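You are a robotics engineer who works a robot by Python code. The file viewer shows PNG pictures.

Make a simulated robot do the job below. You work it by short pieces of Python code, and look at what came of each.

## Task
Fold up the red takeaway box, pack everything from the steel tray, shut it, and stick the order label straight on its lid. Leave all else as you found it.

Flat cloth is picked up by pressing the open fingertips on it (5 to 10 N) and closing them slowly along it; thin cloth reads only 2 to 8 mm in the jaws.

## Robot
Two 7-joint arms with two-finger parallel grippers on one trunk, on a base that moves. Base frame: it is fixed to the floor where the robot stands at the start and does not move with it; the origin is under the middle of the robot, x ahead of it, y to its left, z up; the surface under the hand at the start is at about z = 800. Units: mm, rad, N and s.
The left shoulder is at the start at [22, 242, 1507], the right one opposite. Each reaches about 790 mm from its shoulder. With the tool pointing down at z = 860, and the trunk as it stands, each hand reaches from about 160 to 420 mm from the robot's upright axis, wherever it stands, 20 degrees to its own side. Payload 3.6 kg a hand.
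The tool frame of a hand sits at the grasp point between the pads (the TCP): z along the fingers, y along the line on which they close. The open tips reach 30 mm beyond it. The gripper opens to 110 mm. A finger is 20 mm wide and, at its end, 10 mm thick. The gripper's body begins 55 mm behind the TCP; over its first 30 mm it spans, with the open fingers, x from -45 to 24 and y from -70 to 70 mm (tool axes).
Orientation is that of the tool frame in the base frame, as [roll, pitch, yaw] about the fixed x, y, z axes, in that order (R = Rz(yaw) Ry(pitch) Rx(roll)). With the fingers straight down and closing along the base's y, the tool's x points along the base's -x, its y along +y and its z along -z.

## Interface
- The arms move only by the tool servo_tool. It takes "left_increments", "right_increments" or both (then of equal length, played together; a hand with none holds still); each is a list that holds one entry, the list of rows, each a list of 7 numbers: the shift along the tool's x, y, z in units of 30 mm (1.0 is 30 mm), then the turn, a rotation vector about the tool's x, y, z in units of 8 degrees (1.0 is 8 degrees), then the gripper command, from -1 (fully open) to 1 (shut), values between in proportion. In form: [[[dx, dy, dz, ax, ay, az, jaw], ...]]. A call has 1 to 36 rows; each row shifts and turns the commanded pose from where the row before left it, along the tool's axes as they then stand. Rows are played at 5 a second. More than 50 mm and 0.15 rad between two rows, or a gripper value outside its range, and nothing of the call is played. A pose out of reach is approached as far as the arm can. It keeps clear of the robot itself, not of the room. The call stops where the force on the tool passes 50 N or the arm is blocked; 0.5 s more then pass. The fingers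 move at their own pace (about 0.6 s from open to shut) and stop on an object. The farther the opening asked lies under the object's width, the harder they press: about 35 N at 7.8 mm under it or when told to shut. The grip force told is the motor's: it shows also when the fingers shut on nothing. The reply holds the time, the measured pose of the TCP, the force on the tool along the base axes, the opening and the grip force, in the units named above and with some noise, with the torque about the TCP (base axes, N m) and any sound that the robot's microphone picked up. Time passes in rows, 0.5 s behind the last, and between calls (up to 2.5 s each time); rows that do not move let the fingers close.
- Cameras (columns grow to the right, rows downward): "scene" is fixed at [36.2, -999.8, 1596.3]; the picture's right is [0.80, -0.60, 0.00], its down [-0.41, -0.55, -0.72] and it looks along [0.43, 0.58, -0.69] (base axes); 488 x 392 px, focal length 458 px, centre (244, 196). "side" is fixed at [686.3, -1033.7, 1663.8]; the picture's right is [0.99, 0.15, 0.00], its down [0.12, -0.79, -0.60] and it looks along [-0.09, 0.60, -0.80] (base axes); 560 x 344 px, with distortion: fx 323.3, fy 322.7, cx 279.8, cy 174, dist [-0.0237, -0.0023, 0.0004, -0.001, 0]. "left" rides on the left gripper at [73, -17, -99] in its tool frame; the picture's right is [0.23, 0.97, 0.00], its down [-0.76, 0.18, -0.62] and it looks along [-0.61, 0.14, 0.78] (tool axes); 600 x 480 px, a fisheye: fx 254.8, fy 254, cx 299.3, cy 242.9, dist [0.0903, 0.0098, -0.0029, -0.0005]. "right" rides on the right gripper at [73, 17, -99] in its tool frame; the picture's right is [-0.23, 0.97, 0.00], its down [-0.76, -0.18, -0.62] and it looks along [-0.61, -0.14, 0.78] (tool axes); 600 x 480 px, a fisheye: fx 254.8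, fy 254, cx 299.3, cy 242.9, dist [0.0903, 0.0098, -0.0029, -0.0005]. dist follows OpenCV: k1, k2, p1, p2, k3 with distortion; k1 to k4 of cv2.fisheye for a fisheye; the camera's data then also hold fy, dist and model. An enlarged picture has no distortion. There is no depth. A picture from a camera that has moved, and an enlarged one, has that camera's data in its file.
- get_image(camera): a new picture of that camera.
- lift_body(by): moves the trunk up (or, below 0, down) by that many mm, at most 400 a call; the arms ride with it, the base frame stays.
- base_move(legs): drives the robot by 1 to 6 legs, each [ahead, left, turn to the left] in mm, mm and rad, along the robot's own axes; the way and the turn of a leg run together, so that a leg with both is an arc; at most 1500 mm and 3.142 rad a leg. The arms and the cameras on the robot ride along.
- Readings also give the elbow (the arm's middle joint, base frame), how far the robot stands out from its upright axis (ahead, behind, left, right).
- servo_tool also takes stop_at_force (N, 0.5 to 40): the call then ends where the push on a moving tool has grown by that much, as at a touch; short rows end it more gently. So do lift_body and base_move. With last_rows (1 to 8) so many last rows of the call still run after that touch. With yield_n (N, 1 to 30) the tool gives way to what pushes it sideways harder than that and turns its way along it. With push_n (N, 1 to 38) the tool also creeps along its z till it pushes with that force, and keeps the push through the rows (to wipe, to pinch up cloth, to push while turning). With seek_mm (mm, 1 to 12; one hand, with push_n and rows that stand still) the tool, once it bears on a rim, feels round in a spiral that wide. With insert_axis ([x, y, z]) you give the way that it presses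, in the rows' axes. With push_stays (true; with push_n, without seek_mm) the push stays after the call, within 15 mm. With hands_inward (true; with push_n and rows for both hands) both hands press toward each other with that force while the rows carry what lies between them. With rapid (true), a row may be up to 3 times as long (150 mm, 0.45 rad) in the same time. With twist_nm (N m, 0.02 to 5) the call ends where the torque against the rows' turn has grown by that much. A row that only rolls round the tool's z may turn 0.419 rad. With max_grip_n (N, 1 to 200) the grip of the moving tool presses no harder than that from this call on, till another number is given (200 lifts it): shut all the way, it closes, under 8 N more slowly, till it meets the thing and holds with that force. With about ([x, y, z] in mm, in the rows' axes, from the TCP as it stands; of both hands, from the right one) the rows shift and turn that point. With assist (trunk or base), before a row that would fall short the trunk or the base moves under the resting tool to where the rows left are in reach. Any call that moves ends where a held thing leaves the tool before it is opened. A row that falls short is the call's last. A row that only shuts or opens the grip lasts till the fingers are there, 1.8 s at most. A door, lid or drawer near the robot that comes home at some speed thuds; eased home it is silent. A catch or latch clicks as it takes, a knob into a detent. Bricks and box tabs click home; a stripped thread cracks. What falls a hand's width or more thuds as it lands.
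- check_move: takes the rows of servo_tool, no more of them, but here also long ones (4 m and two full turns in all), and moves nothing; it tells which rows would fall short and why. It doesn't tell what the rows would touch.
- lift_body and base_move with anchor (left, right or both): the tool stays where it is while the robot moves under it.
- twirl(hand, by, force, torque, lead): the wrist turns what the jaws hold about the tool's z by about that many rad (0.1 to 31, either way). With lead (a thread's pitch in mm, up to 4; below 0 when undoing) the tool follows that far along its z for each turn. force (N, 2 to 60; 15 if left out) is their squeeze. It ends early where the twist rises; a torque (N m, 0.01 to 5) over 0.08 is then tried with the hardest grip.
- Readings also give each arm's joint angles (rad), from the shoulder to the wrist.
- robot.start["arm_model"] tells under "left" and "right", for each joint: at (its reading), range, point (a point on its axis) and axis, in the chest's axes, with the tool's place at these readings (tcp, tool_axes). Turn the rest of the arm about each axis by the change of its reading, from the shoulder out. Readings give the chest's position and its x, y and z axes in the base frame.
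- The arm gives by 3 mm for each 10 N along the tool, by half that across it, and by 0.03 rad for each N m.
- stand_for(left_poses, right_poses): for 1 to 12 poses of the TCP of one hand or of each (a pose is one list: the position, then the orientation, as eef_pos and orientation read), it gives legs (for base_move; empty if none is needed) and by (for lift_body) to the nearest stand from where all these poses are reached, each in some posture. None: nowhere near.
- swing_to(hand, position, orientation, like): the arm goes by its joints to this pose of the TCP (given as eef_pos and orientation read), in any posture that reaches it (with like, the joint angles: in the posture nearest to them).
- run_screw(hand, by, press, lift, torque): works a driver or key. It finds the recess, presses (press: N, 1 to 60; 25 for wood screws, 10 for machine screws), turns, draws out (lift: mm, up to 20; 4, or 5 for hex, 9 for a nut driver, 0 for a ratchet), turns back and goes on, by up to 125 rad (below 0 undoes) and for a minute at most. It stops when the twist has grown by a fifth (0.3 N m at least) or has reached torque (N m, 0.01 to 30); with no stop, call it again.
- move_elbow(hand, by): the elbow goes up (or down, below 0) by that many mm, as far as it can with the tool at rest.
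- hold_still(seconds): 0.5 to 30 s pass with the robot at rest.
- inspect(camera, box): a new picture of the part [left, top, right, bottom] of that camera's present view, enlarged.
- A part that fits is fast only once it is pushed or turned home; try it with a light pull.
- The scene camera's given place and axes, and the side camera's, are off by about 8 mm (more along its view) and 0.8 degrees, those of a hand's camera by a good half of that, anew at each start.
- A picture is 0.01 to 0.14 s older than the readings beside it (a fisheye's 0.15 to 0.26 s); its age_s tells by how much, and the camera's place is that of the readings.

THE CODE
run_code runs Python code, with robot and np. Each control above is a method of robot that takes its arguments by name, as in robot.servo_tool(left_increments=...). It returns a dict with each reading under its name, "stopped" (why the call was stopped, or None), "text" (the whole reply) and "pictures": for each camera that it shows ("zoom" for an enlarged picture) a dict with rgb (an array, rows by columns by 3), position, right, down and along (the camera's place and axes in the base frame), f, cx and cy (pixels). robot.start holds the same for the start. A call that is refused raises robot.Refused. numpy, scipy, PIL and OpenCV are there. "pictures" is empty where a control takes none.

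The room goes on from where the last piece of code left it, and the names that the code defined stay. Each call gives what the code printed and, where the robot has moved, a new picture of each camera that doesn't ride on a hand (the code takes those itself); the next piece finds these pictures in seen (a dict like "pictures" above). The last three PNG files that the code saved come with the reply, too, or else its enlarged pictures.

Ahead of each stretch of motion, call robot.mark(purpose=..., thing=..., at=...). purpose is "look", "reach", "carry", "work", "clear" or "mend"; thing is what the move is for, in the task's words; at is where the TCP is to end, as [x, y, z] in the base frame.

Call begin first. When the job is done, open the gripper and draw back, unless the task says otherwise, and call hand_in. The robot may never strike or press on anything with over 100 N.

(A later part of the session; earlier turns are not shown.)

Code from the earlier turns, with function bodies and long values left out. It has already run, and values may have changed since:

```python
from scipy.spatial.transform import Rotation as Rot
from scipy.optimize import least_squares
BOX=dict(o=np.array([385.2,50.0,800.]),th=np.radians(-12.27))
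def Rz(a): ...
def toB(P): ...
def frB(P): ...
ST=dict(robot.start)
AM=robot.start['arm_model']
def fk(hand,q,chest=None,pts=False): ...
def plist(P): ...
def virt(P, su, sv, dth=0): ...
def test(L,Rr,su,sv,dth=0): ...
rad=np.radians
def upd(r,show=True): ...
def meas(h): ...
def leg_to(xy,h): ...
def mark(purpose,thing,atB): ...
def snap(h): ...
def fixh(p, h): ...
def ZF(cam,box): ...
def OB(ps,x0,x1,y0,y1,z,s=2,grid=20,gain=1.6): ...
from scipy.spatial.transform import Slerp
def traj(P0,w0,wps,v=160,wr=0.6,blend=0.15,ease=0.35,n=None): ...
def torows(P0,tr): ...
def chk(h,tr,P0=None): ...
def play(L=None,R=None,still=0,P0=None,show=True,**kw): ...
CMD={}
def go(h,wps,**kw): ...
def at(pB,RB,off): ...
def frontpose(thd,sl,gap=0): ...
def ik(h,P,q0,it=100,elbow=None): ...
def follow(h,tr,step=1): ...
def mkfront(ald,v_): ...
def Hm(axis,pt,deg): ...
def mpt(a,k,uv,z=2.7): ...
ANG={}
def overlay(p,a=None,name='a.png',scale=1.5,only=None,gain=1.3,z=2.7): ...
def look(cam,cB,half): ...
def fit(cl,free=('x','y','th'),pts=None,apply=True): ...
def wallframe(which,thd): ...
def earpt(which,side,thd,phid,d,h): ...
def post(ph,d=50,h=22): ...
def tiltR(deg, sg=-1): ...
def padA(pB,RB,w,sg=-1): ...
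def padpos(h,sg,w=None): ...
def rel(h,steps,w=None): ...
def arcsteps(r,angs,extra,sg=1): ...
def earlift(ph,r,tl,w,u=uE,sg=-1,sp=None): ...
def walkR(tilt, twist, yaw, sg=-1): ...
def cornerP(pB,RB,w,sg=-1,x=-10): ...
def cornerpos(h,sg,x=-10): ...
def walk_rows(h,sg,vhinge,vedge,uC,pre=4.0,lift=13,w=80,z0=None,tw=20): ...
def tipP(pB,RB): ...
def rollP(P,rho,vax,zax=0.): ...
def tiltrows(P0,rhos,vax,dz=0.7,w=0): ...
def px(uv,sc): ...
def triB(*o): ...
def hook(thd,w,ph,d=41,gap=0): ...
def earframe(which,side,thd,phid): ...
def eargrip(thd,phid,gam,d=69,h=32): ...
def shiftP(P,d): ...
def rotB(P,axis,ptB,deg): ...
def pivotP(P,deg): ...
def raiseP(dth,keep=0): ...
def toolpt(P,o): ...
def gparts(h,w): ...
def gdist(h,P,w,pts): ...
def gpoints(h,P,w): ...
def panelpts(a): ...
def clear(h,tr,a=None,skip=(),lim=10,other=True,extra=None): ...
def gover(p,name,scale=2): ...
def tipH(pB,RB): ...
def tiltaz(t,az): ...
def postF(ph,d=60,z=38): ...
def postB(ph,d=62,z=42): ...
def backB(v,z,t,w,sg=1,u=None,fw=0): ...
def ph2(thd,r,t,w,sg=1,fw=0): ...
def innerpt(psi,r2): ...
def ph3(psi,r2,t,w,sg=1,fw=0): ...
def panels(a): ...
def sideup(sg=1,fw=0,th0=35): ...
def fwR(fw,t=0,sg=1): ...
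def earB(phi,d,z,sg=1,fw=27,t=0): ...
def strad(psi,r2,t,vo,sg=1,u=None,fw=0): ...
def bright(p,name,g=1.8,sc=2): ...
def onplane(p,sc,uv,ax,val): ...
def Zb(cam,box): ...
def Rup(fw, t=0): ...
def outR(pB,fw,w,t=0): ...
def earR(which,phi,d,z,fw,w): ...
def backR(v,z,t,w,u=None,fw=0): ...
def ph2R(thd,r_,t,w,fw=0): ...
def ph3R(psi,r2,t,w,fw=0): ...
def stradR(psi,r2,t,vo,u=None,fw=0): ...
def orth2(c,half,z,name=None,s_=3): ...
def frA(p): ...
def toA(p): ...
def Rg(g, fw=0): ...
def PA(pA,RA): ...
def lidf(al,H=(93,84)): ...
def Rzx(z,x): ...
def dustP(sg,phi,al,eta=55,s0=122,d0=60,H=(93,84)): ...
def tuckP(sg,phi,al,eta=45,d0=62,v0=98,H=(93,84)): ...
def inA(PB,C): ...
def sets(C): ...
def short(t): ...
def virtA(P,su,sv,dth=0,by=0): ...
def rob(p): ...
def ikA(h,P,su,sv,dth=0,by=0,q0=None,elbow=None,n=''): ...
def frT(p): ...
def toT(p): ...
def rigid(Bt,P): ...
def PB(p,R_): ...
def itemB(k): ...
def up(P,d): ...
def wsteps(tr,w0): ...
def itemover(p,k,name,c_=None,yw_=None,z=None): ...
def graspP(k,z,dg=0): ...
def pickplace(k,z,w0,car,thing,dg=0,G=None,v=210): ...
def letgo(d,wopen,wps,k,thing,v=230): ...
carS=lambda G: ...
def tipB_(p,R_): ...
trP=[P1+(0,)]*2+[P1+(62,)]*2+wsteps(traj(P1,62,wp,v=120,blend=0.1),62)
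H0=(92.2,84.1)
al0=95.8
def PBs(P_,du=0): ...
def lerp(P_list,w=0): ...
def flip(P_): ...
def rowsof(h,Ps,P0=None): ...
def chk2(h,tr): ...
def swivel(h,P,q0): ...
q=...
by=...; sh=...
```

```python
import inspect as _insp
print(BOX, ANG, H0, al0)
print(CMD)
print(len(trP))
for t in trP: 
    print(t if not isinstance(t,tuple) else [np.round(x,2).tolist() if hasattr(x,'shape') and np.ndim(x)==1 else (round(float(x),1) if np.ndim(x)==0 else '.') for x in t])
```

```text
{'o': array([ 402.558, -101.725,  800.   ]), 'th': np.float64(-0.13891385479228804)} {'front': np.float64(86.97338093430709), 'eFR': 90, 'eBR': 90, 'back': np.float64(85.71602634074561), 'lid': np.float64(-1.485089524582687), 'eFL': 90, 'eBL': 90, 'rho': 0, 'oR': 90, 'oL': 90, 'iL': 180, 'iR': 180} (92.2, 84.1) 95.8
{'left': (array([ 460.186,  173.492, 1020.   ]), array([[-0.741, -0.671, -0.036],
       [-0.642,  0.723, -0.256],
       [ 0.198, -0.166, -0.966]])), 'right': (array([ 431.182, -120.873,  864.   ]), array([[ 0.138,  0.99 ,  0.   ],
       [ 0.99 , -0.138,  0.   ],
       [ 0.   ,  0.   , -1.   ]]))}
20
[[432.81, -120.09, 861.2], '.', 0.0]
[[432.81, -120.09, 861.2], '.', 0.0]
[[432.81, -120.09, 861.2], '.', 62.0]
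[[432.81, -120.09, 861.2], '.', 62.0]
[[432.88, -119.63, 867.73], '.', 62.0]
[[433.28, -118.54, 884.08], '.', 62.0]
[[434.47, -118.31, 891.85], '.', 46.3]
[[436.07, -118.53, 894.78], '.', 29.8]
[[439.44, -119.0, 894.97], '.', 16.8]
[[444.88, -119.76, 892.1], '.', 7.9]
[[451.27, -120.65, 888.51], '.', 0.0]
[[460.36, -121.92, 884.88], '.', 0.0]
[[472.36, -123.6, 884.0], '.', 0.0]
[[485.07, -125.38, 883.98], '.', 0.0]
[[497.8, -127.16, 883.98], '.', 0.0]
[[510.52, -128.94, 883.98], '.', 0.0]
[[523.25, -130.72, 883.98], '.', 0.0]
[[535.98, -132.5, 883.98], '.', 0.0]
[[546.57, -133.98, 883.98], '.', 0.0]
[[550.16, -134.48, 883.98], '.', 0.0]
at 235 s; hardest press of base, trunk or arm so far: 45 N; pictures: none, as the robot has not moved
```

```python
from PIL import Image
pS=robot.get_image(camera='scene')['pictures']['scene']
pD=robot.get_image(camera='side')['pictures']['side']
pR=robot.get_image(camera='right')['pictures']['right']
Image.fromarray(pS['rgb']).resize((976,784),Image.LANCZOS).save('a.png')
Image.fromarray(pD['rgb']).resize((1120,688),Image.LANCZOS).save('b.png')
Image.fromarray(pR['rgb']).resize((900,720),Image.LANCZOS).save('c.png')
import dis
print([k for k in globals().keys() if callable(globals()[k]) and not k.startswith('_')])
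```

```text
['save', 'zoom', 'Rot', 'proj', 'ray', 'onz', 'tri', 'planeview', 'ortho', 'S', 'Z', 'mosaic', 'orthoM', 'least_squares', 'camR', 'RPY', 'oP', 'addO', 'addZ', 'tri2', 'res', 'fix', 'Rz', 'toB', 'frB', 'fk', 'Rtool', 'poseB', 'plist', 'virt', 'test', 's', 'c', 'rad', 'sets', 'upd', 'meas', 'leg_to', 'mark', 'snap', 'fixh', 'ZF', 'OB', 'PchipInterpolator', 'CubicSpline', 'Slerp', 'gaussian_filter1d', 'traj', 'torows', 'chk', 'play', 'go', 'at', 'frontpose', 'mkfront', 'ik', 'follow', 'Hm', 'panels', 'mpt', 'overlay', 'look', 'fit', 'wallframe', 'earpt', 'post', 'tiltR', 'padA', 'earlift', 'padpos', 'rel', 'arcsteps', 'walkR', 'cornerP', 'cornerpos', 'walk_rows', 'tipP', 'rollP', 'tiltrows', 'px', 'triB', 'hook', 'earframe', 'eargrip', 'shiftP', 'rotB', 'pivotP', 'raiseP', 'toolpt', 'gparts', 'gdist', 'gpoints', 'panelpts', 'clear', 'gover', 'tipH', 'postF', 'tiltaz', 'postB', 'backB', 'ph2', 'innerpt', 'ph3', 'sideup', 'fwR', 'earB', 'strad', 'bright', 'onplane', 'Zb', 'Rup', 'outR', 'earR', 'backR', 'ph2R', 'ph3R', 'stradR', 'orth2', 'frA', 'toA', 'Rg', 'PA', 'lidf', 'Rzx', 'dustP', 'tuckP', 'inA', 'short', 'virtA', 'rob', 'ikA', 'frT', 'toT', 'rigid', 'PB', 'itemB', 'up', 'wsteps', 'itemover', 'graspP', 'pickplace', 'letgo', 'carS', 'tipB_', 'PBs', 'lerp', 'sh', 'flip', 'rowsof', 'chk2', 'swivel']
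at 235 s; hardest press of base, trunk or arm so far: 45 N; pictures: a.png, b.png, c.png
```

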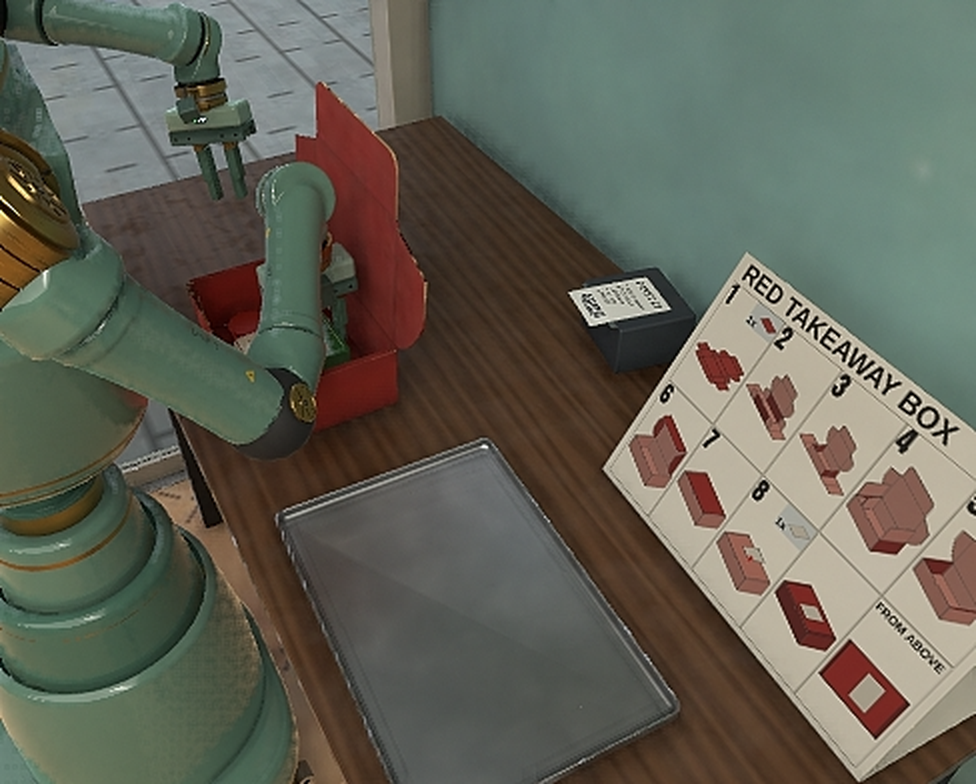

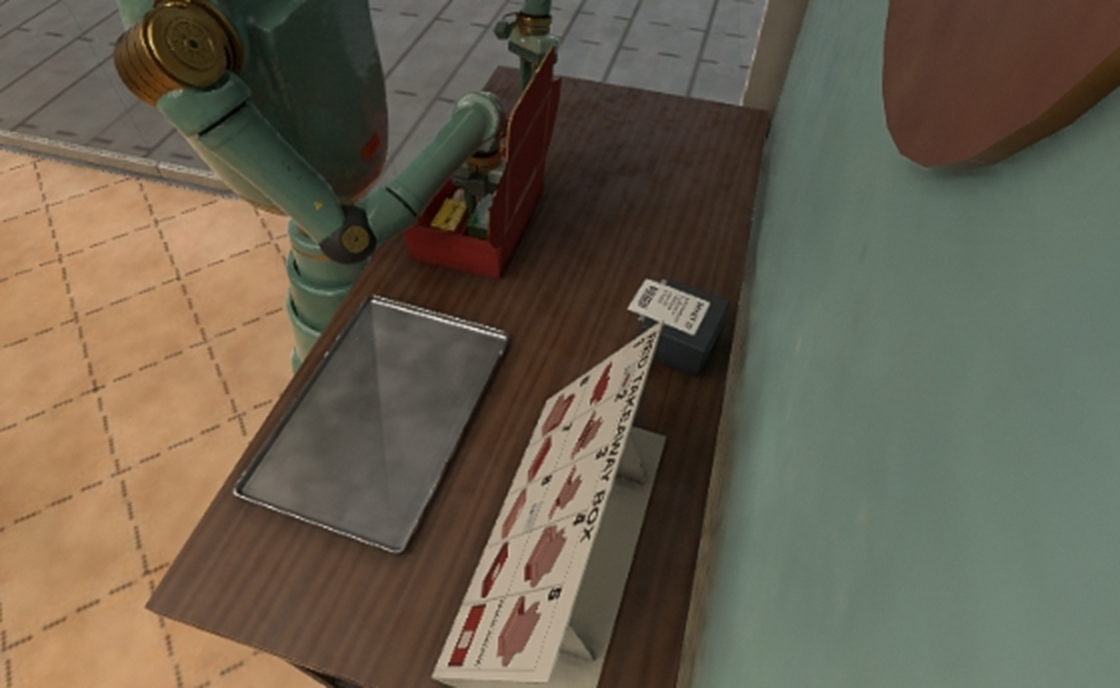

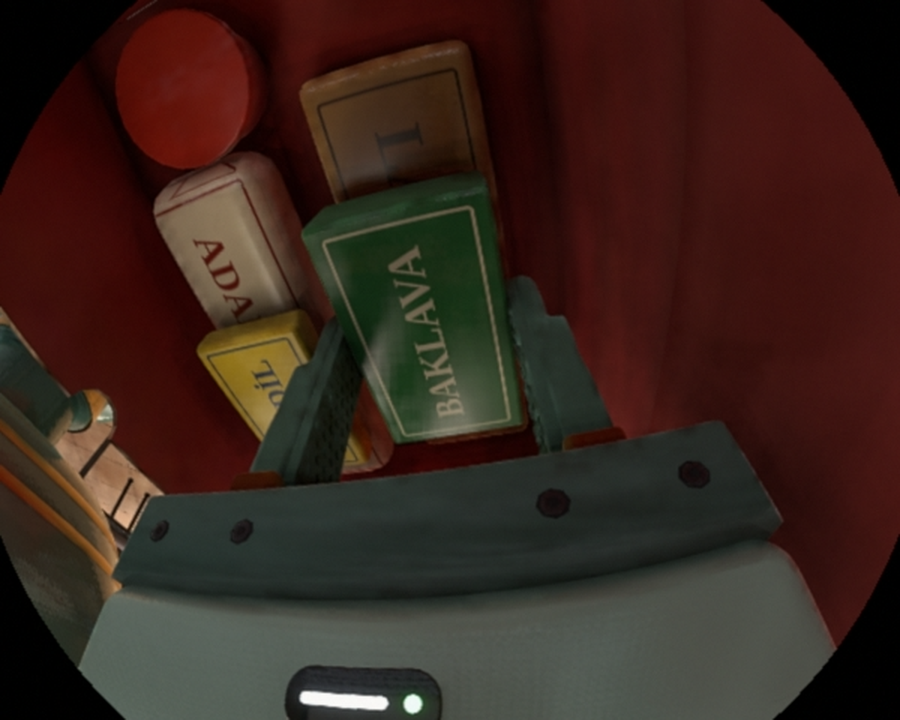

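```python
mark('carry','baklava into the red takeaway box',(31,-17.6,61))
r=play(R=trP[:6],P0={'right':CMD['right']}) if False else None
# one flowing call; mark holds for the set-down, then the slide
r=play(R=trP[:5],P0={'right':CMD['right']})
print(r['stopped'])
if r['stopped'] is None:
    mark('work','red takeaway box: slide it deeper on the counter',(150,-12,84))
    r=play(R=trP[5:],P0={'right':CMD['right']})
    print(r['stopped'])
```

```text
t 236.3 stopped: None
  > right joints allow a turn about the tool's z of: [1.571, -1.745]
  > hardest press of base, trunk or arm so far: 45 N
  > stops so far: 1
  left B [ 19.7 279.5 138.6] z [ 0.001 -0.259 -0.966] y [-0.767  0.62  -0.167] F [0.2 0.1 0.3] w 28.0 g 0.0
  right B [ 31.1 -15.8  66.6] z [ 0.003 -0.004 -1.   ] y [1.    0.006 0.003] F [-0.2  0.8 -0.6] w 62.4 g 0.0
   right err [-1.4 -2.3 -1.1]
None
t 239.6 stopped: None
  > right joints allow a turn about the tool's z of: [1.047, -2.443]
  > hardest press of base, trunk or arm so far: 45 N
  > stops so far: 1
  left B [ 19.3 279.5 138.8] z [ 0.001 -0.259 -0.966] y [-0.767  0.62  -0.167] F [ 0.6 -0.8  0. ] w 28.0 g 0.1
  right B [149.  -13.2  85.5] z [ 0.643 -0.002 -0.766] y [0.766 0.011 0.643] F [-2.5  0.3  2.2] w 0.4 g 5.4
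   right err [-1.7 -1.2  1.5]
None
at 240 s; hardest press of base, trunk or arm so far: 45 N; pictures: scene, side
```

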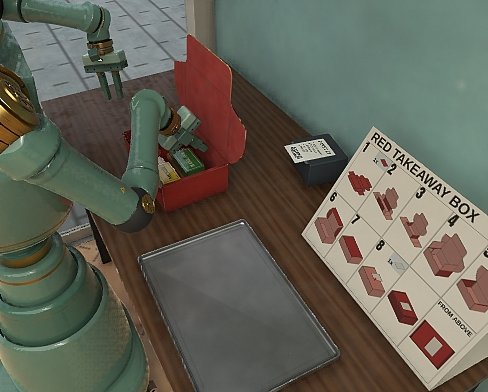

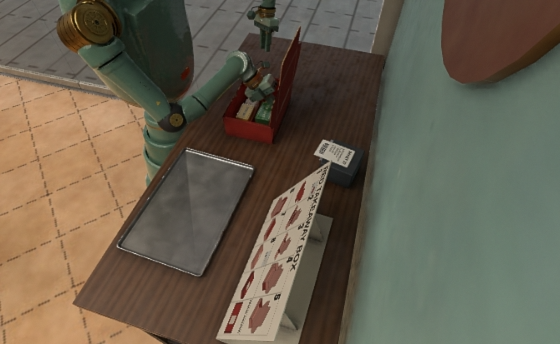

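```python
import dis
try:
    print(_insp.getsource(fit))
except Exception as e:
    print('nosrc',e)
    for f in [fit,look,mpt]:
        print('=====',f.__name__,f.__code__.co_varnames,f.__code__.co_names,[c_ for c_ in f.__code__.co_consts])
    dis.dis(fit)
```

```text
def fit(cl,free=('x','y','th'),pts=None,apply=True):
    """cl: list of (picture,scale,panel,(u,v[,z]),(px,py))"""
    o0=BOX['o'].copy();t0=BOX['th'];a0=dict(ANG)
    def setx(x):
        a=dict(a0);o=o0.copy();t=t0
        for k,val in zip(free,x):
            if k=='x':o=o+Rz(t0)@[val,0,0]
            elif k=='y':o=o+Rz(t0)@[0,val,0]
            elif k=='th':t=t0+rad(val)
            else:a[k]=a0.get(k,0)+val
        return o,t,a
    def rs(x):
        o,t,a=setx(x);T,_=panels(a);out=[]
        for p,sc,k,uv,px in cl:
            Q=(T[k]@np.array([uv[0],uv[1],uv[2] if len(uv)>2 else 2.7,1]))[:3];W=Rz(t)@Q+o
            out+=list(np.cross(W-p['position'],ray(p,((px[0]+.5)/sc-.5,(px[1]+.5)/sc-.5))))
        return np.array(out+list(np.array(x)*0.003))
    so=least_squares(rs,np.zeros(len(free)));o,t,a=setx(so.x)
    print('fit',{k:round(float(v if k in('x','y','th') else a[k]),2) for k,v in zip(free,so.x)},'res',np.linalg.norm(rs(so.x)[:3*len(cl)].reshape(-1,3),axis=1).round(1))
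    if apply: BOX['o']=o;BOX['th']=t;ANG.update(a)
at 240 s; hardest press of base, trunk or arm so far: 45 N; pictures: none, as the robot has not moved
```

```python
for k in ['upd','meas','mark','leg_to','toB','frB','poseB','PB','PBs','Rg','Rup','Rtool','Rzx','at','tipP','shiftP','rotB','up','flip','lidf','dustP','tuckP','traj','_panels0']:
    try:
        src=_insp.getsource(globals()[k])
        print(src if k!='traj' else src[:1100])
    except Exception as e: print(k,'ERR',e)
BOXold=dict(o=BOX['o'].copy(),th=BOX['th'])
BOX['o']=BOX['o']+Rz(BOX['th'])@[84,0,0]
pa=look('scene',(40,-20,130),230); pb=look('side',(40,-40,130),300)
overlay(pa,name='a.png',scale=2,gain=1.3); overlay(pb,name='b.png',scale=2,gain=1.4)
```

```text
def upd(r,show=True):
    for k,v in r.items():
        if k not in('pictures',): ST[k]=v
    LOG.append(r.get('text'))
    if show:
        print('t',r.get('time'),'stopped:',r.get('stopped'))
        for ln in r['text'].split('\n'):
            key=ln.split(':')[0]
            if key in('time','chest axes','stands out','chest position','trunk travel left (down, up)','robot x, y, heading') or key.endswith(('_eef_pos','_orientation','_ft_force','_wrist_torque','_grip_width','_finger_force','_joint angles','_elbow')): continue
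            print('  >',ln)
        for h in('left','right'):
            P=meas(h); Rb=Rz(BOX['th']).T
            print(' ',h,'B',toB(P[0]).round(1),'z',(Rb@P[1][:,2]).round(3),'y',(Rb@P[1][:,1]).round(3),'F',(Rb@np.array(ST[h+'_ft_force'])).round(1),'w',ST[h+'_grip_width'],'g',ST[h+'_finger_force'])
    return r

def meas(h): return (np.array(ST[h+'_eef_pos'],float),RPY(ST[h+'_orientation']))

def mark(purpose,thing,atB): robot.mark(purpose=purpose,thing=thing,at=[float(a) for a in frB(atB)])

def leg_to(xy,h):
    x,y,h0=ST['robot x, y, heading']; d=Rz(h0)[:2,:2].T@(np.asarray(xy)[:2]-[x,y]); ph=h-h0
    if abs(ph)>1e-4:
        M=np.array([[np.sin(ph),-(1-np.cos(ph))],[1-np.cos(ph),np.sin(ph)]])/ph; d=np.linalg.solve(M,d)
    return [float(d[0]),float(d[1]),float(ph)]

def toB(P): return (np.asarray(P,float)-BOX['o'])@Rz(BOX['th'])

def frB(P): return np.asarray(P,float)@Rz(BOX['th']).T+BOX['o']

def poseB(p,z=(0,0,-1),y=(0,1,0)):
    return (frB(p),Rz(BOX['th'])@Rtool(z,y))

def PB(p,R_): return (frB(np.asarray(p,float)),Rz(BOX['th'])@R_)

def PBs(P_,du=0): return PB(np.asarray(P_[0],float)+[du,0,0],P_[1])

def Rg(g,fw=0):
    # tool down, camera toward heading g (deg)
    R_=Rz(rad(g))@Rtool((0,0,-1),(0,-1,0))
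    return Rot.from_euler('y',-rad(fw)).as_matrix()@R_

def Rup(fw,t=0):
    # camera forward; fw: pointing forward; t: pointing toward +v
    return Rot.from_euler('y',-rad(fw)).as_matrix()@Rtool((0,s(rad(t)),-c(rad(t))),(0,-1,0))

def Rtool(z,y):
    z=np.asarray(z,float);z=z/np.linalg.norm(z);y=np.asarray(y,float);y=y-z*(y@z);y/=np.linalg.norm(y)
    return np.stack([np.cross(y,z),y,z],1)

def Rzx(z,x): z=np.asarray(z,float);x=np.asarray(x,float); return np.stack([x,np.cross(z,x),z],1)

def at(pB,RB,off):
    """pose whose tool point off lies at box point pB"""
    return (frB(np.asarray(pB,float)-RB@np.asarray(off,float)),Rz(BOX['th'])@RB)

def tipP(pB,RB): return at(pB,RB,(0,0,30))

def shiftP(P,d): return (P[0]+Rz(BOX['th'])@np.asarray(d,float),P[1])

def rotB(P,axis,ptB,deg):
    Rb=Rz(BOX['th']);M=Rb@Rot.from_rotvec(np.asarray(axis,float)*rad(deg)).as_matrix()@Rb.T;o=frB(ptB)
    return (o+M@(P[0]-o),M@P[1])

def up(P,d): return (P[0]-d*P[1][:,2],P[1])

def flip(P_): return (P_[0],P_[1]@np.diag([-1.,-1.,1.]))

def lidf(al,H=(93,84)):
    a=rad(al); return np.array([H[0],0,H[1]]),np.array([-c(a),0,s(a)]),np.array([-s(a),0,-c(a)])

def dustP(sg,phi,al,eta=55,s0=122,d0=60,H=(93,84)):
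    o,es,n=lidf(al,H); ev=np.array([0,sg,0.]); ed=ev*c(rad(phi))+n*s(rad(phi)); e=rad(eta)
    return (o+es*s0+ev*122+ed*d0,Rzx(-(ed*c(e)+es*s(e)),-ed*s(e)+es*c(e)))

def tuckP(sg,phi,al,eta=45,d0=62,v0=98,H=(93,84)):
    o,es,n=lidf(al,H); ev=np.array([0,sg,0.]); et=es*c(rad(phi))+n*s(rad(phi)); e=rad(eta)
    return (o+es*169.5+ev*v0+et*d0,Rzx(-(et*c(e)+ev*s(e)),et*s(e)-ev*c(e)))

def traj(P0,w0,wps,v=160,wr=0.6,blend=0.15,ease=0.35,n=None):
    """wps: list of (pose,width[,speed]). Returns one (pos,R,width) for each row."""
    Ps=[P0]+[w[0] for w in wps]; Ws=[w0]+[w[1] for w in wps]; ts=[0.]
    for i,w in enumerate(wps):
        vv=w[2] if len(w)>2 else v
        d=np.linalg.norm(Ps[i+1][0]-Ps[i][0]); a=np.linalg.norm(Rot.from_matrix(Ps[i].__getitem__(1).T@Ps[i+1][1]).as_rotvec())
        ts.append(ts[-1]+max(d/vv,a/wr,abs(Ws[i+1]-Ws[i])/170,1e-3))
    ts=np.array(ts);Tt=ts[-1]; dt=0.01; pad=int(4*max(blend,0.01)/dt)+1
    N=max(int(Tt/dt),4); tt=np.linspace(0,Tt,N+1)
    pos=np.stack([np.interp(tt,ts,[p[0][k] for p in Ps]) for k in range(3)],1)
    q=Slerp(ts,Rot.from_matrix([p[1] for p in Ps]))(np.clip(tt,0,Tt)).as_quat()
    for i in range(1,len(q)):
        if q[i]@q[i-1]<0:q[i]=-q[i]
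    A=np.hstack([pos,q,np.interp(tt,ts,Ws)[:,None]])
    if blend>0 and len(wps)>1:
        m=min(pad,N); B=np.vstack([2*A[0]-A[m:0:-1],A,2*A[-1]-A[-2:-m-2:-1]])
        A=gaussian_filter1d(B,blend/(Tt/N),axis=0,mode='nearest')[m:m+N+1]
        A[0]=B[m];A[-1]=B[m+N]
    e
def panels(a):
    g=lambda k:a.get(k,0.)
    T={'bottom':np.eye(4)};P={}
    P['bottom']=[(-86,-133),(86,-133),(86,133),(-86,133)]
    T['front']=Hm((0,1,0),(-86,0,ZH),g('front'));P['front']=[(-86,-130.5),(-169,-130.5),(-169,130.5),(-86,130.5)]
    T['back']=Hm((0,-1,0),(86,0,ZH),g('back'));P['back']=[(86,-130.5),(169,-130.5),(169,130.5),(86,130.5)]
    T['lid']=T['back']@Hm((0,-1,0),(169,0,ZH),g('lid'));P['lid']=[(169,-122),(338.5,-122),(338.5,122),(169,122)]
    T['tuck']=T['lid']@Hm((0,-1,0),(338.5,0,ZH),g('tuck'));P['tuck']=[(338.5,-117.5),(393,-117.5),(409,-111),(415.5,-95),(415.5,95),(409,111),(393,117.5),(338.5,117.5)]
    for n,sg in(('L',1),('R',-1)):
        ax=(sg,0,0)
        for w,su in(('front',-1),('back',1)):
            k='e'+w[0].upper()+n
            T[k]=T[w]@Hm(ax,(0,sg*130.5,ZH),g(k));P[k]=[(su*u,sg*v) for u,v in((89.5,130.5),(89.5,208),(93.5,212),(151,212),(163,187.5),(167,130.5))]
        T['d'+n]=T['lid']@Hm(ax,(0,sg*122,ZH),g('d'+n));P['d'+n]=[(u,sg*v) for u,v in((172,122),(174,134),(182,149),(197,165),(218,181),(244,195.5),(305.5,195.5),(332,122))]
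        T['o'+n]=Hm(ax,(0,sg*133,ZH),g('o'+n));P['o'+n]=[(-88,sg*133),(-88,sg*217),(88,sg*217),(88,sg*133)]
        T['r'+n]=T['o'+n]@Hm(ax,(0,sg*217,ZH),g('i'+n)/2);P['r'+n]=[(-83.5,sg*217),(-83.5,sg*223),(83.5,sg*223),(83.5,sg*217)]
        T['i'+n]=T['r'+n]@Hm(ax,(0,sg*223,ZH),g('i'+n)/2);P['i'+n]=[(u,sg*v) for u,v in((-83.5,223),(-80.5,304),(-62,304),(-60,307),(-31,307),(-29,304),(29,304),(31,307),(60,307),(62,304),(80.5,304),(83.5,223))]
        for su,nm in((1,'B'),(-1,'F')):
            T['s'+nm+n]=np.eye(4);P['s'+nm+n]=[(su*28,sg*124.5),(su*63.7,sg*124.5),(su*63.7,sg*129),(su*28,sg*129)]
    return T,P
at 240 s; hardest press of base, trunk or arm so far: 45 N; pictures: a.png, b.png
```

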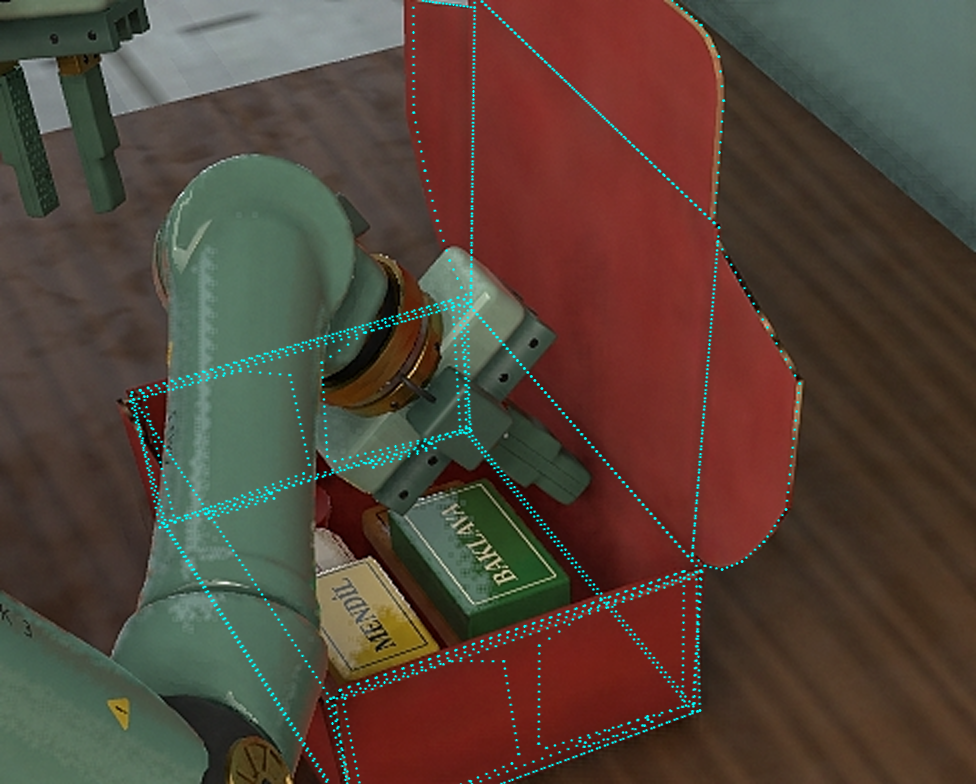

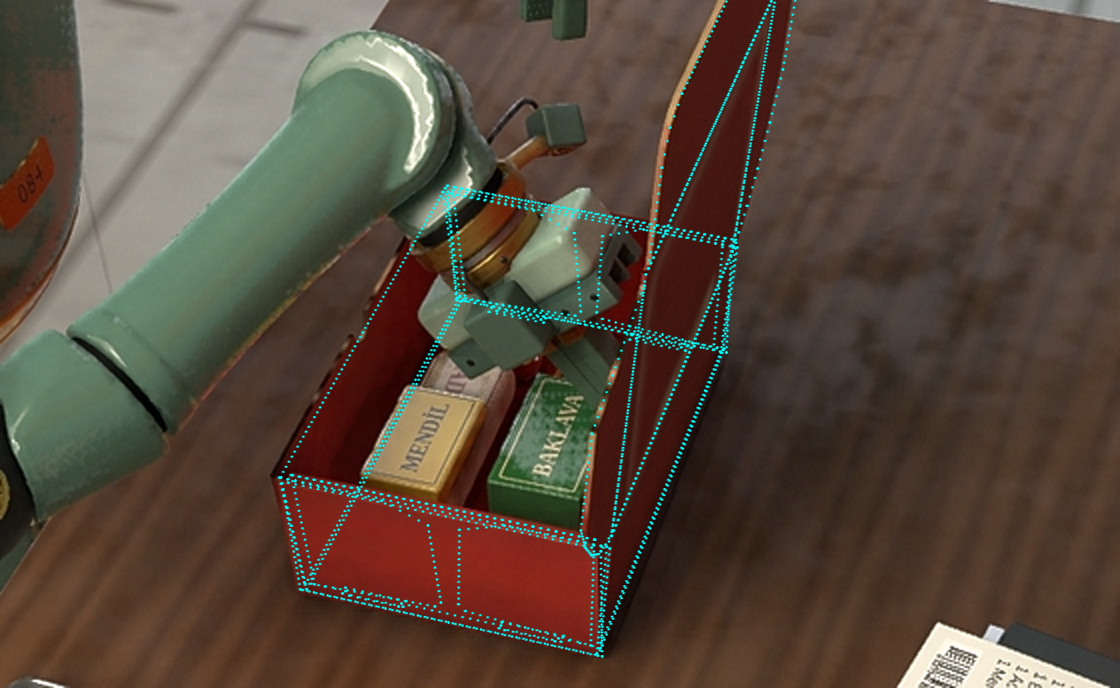

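```python
mark('reach','lid of the red takeaway box',toB(meas('right')[0])+[0,0,80])
r=upd(robot.lift_body(by=80))
for h in('left','right'): CMD[h]=meas(h)
print(ST['chest position'],ST['left_joint angles'],ST['right_joint angles'],toB(ST['left_elbow']).round(0),toB(ST['right_elbow']).round(0))
pa=look('scene',(40,-20,170),280); pb=look('side',(40,-40,170),330)
overlay(pa,name='a.png',scale=2,gain=1.3); overlay(pb,name='b.png',scale=2,gain=1.4)
pl=snap('left'); overlay(pl,name='c.png',scale=2,gain=1.6)
```

```text
t 241.1 stopped: None
  > hardest press of base, trunk or arm so far: 45 N
  > stops so far: 1
  left B [-63.4 280.3 218.7] z [ 0.001 -0.259 -0.966] y [-0.767  0.62  -0.167] F [-0.1  0.2  0.5] w 28.0 g 0.1
  right B [ 65.7 -13.5 160.9] z [ 0.645  0.002 -0.764] y [0.764 0.007 0.645] F [-0.3 -0.5  0.3] w 0.4 g 5.6
[88.5, -83.3, 1318.2] [0.723, 1.264, -0.935, 2.091, 1.892, -1.553, 2.058] [0.389, -0.126, -0.742, 1.599, 2.293, 1.686, -1.349] [-287.  506.  437.] [-257. -207.  236.]
at 241 s; hardest press of base, trunk or arm so far: 45 N; pictures: scene, side, a.png, b.png, c.png
```

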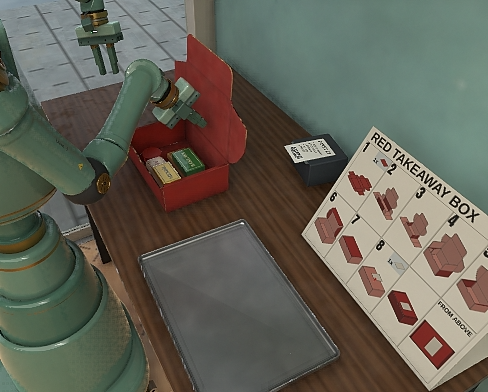

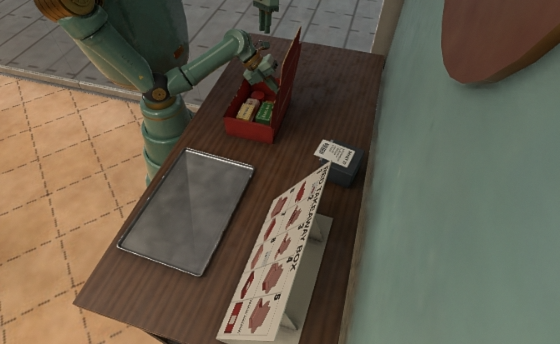

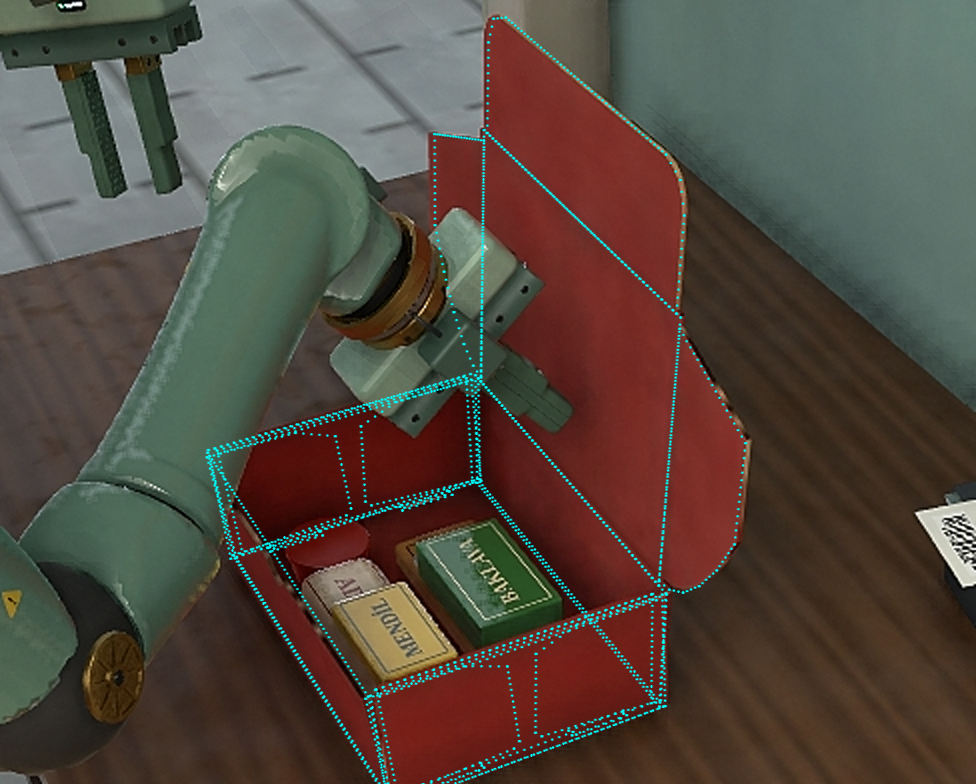

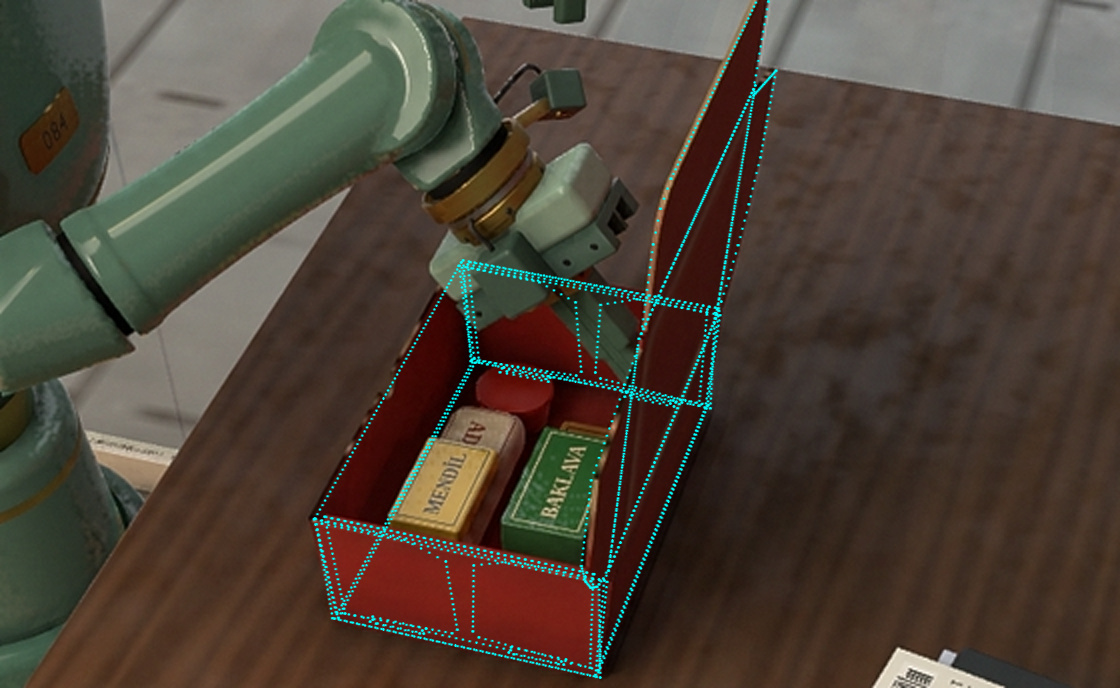

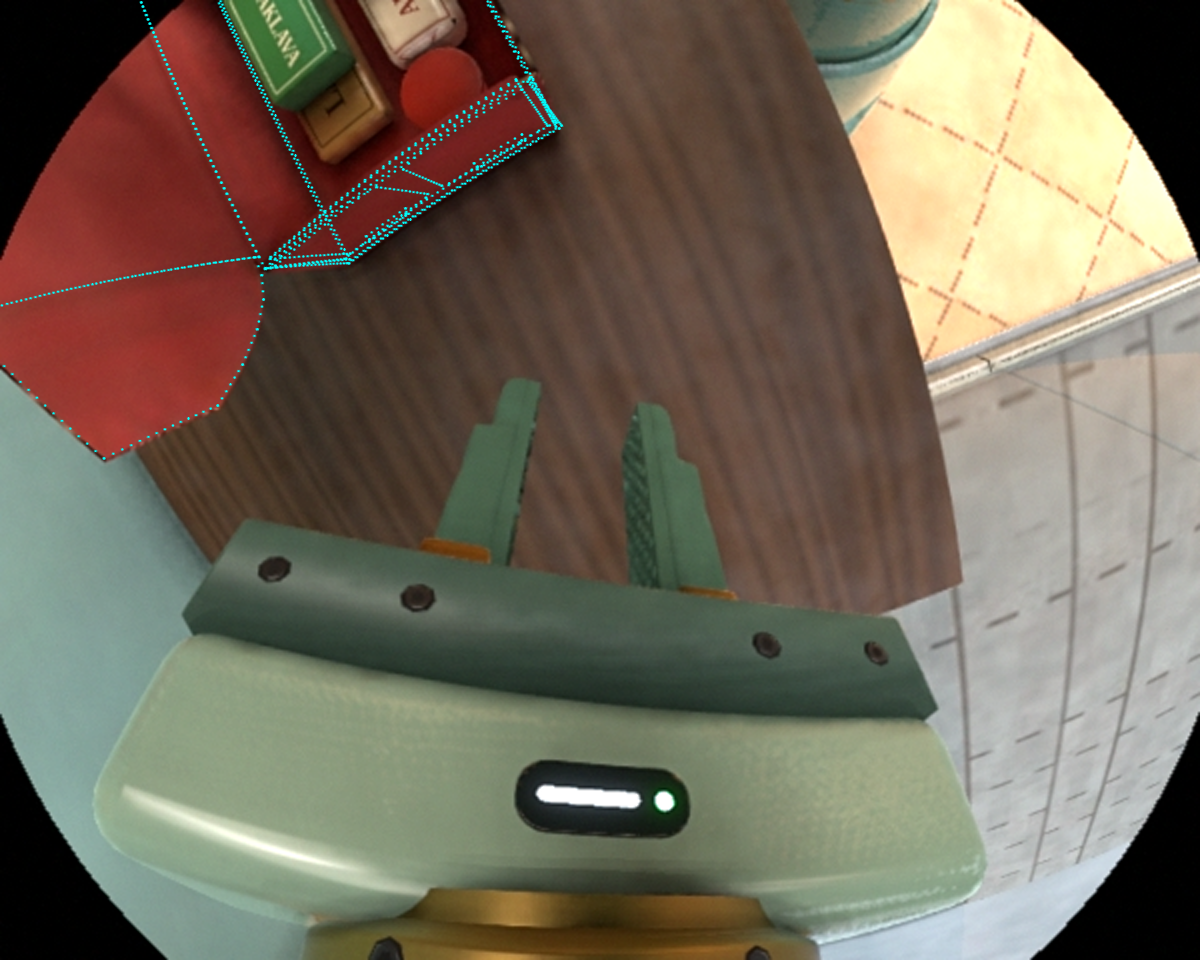

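```python
TK=lambda ph,al=al0,**k: PB(*flip(tuckP(1,ph,al,H=H0,**k)))
DL=lambda ph,al=al0,eta=48,**k: PB(*flip(dustP(1,ph,al,eta,H=H0,**k)))
DR=lambda ph,al=al0,eta=57,**k: PB(*dustP(-1,ph,al,eta,H=H0,**k))
def slerpP(A,B,f,p=None):
    return ((A[0]*(1-f)+B[0]*f) if p is None else frB(p),Slerp([0,1],Rot.from_matrix([A[1],B[1]]))(f).as_matrix())
L0=meas('left');R0=meas('right')
preL=up(TK(0),65); preR=up(DR(0),68)
print(toB(preL[0]),toB(preR[0]))
trL=go('left',[(slerpP(L0,preL,0.75,(55,215,345)),28),(preL,28)],v=200,wr=0.68,blend=0.2)
trR=go('right',[(slerpP(R0,preR,0.4,(25,-130,225)),10),(slerpP(R0,preR,0.8,(55,-222,262)),28),(preR,28)],v=170,wr=0.6,blend=0.2,n=len(trL))
trR=wsteps(trR,0)
chk('left',trL);chk('right',trR)
clear('left',trL,lim=25,other=False);clear('right',trR,lim=25,other=False)
follow('left',trL,3);follow('right',trR,3)
def seq(P0,w0,Ps,w,**k): return traj(P0,w0,[(p,w) for p in Ps],**k)
foldT=[TK(ph) for ph in list(range(0,106,7))]
fullL=trL+seq(preL,28,[TK(0)],28)+[(p[0],p[1],0) for p in foldT]
chk2('left',fullL)
fullR=trR+seq(preR,28,[DR(0)],28)+[DR(ph)+(0,) for ph in range(0,93,6)]+[DR(92,al)+(0,) for al in np.arange(al0,60,-4)]
chk2('right',fullR)
```

```text
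[120.239 143.962 360.142] [ 110.292 -219.035  262.213]
left 20 rows: every row is in reach
right 20 rows: every row is in reach
left clearances: {'tuck': (22.8, 'tip-', 20)}
right clearances: {'lid': (5.4, 'tip+', 1), 'dR': (13.9, 'tip+', 16.5)}
1 [ 0.73  1.26 -0.93  2.09  1.89 -1.55  2.02] 0.0 elb [-290.  506.  436.] wr [-63. 329. 405.]
4 [ 0.74  1.24 -0.86  2.08  1.91 -1.52  1.65] 0.0 elb [-283.  504.  434.] wr [-53. 328. 426.]
7 [ 0.76  1.19 -0.78  2.03  1.98 -1.51  1.24] 0.0 elb [-272.  498.  427.] wr [-36. 331. 446.]
10 [ 0.8   1.11 -0.72  1.94  2.08 -1.56  0.82] 0.0 elb [-254.  486.  416.] wr [-12. 335. 463.]
13 [ 0.86  0.99 -0.66  1.8   2.21 -1.68  0.44] 0.0 elb [-226.  467.  405.] wr [ 22. 337. 480.]
16 [ 0.97  0.8  -0.65  1.6   2.3  -1.84  0.1 ] 0.0 elb [-181.  428.  395.] wr [ 70. 320. 490.]
19 [ 1.09  0.57 -0.66  1.32  2.34 -2.   -0.24] 0.0 elb [-131.  370.  398.] wr [128. 282. 493.]
20 [ 1.1   0.55 -0.66  1.29  2.35 -2.02 -0.27] 0.0 elb [-127.  363.  400.] wr [134. 278. 494.]
1 [ 0.39 -0.12 -0.74  1.61  2.3   1.69 -1.36] 0.0 elb [-258. -211.  234.] wr [-57. -17. 308.]
4 [ 0.38 -0.03 -0.67  1.78  2.41  1.86 -1.5 ] 0.0 elb [-258. -239.  230.] wr [-55. -63. 337.]
7 [ 0.4   0.09 -0.56  1.94  2.57  2.08 -1.65] 0.0 elb [-250. -280.  232.] wr [ -49. -126.  372.]
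10 [ 0.45  0.2  -0.42  1.99  2.77  2.27 -1.77] 0.0 elb [-236. -318.  243.] wr [ -30. -190.  401.]
13 [ 0.52  0.23 -0.23  1.88  2.86  2.49 -2.  ] 0.0 elb [-217. -332.  257.] wr [  10. -255.  420.]
16 [ 0.66  0.23 -0.13  1.62  2.86  2.68 -2.24] 0.0 elb [-182. -335.  283.] wr [  67. -303.  427.]
19 [ 0.82  0.2  -0.1   1.3   2.86  2.71 -2.37] 0.0 elb [-147. -326.  315.] wr [ 122. -322.  421.]
20 [ 0.83  0.19 -0.09  1.27  2.86  2.71 -2.37] 0.0 elb [-144. -325.  318.] wr [ 126. -323.  421.]
    left ok
    right short at [[60.0, -162.0, 210.0]] row 24: the arm would meet the robot's body; short by 10.0 mm and 0.157 rad
at 241 s; hardest press of base, trunk or arm so far: 45 N; pictures: scene, side
```

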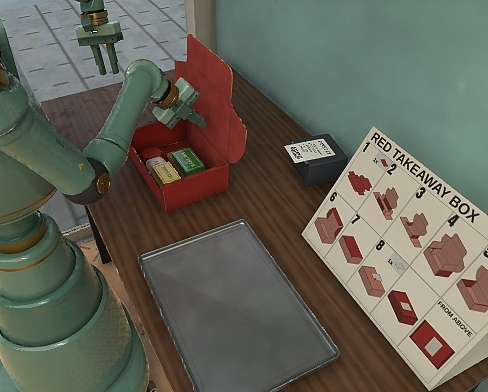

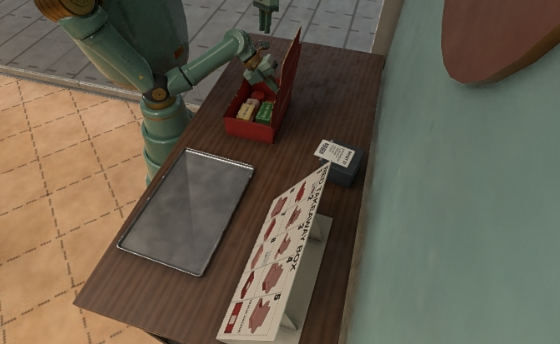

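```python
def chkP(h,Ps,P0=None):
    tr=[(p[0],p[1],0) for p in Ps]; assert len(tr)<=36,len(tr)
    t=robot.check_move(**{h+'_increments':[torows(P0 or meas(h),tr)]})['text']
    print('  ',h,len(tr),t[:260].replace('\n',' ')); return t
for eta in (50,57,63):
    pre=up(DR(0,eta=eta),68)
    Ps=[trR[6][:2],trR[12][:2],pre,DR(0,eta=eta)]+[DR(ph,eta=eta) for ph in np.linspace(0,92,24)[1:]]+[DR(92,al,eta=eta) for al in np.linspace(al0,62,9)[1:]]
    print(eta); chkP('right',Ps)
print(np.array(AM['right']['range']).T)
q=ST['right_joint angles']
for P in [t[:2] for t in trR]+[DR(0)]: q,e,ea,Pt=ik('right',P,q)
for nm,P in [('ph%d'%ph,DR(ph)) for ph in range(0,93,13)]+[('al%d'%al,DR(92,al)) for al in (90,80,70,62)]:
    q,e,ea,Pt=ik('right',P,q); print(nm,q.round(2),round(e,1),'elb',rob(Pt[3]),'wr',rob(Pt[5]))
```

```text
50
   right 35 right hand would fall short: row 12, 23 (row 12: the arm would meet the robot's body; short by 3.0 mm and 0.052 rad; another posture of the arm reaches the last pose; with assist the robot looks for a place from which the rows are in reach)
57
   right 35 every row is in reach
63
   right 35 right hand would fall short: row 18 (row 18: the arm would meet the robot's body; short by 5.0 mm and 0.07 rad; another posture of the arm reaches the last pose; with assist the robot looks for a place from which the rows are in reach)
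[[-1.152 -0.401 -2.566  0.035 -2.862 -2.862 -3.002]
 [ 2.967  2.566  2.566  2.513  2.862  2.862  3.002]]
ph0 [ 0.74  0.05 -0.01  1.24  2.8   2.54 -2.34] 0.0 elb [ 257. -253.  294.] wr [ 538. -257.  364.]
ph13 [ 0.62 -0.01  0.05  1.46  2.7   2.53 -2.13] 0.0 elb [ 230. -238.  269.] wr [ 501. -253.  368.]
ph26 [ 0.52 -0.09  0.09  1.64  2.59  2.49 -1.94] 0.0 elb [ 204. -213.  253.] wr [ 467. -240.  371.]
ph39 [ 0.44 -0.2   0.11  1.78  2.46  2.43 -1.75] 0.0 elb [ 180. -182.  244.] wr [ 435. -221.  374.]
ph52 [ 0.37 -0.32  0.11  1.89  2.31  2.33 -1.56] 0.0 elb [ 158. -144.  244.] wr [ 410. -194.  377.]
ph65 [ 0.3  -0.4   0.05  1.95  2.21  2.19 -1.3 ] 0.0 elb [ 137. -118.  246.] wr [ 390. -163.  379.]
ph78 [ 0.26 -0.4  -0.08  1.96  2.13  2.11 -0.97] 0.0 elb [ 124. -115.  243.] wr [ 379. -128.  380.]
ph91 [ 0.25 -0.4  -0.19  1.92  1.99  2.08 -0.66] 0.0 elb [ 121. -112.  243.] wr [375. -91. 381.]
al90 [ 0.13 -0.39 -0.25  2.    2.06  1.89 -0.53] 0.0 elb [  89. -114.  234.] wr [346. -88. 365.]
al80 [-0.05 -0.33 -0.32  2.08  2.19  1.56 -0.32] 0.0 elb [  35. -130.  224.] wr [300. -88. 333.]
al70 [-0.21 -0.25 -0.38  2.1   2.27  1.19 -0.07] 0.0 elb [ -14. -151.  221.] wr [260. -88. 293.]
al62 [-0.31 -0.21 -0.39  2.06  2.26  0.87  0.16] 0.0 elb [ -45. -163.  225.] wr [233. -88. 256.]
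at 241 s; hardest press of base, trunk or arm so far: 45 N; pictures: scene, side
```

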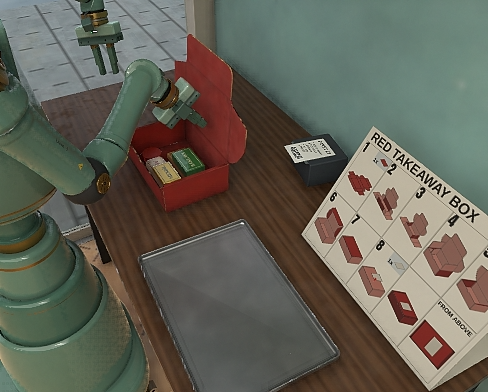

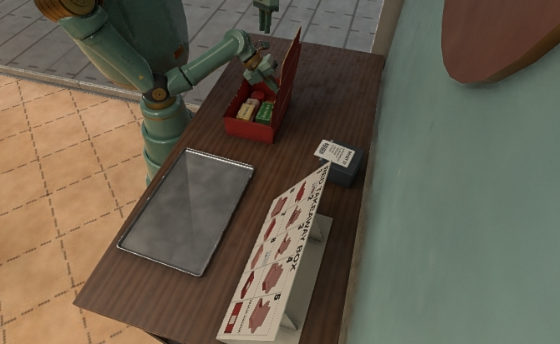

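```python
mark('reach','tuck flap and right dust flap of the lid',toB(preL[0]))
r=play(L=trL,R=trR)
pl=snap('left'); overlay(pl,name='a.png',scale=2,gain=1.6)
pr=snap('right'); overlay(pr,name='b.png',scale=2,gain=1.6)
print(ST['left_joint angles'],ST['right_joint angles'],rob(ST['left_elbow']),rob(ST['right_elbow']),ST['chest position'])
```

```text
t 246.0 stopped: None
  > left joints allow a turn about the tool's z of: [3.142, -3.84]
  > right joints allow a turn about the tool's z of: [5.411, -0.524]
  > hardest press of base, trunk or arm so far: 45 N
  > stops so far: 1
  left B [120.6 141.9 359.7] z [-0.075 -0.706 -0.704] y [ 0.995 -0.002 -0.104] F [-0.7  0.3  0.1] w 28.0 g 0.2
  right B [ 108.8 -218.9  264. ] z [-0.087  0.544 -0.835] y [ 0.994 -0.004 -0.106] F [ 0.9 -1.3 -0.1] w 28.0 g 0.1
   left err [ 0.3 -2.  -0.4]
   right err [-1.5  0.1  1.8]
[1.112, 0.555, -0.682, 1.286, 2.354, -2.005, -0.281] [0.827, 0.201, -0.105, 1.283, 2.88, 2.712, -2.353] [288. 394. 400.] [ 272. -298.  318.] [88.3, -83.6, 1318.1]
at 246 s; hardest press of base, trunk or arm so far: 45 N; pictures: scene, side, a.png, b.png
```

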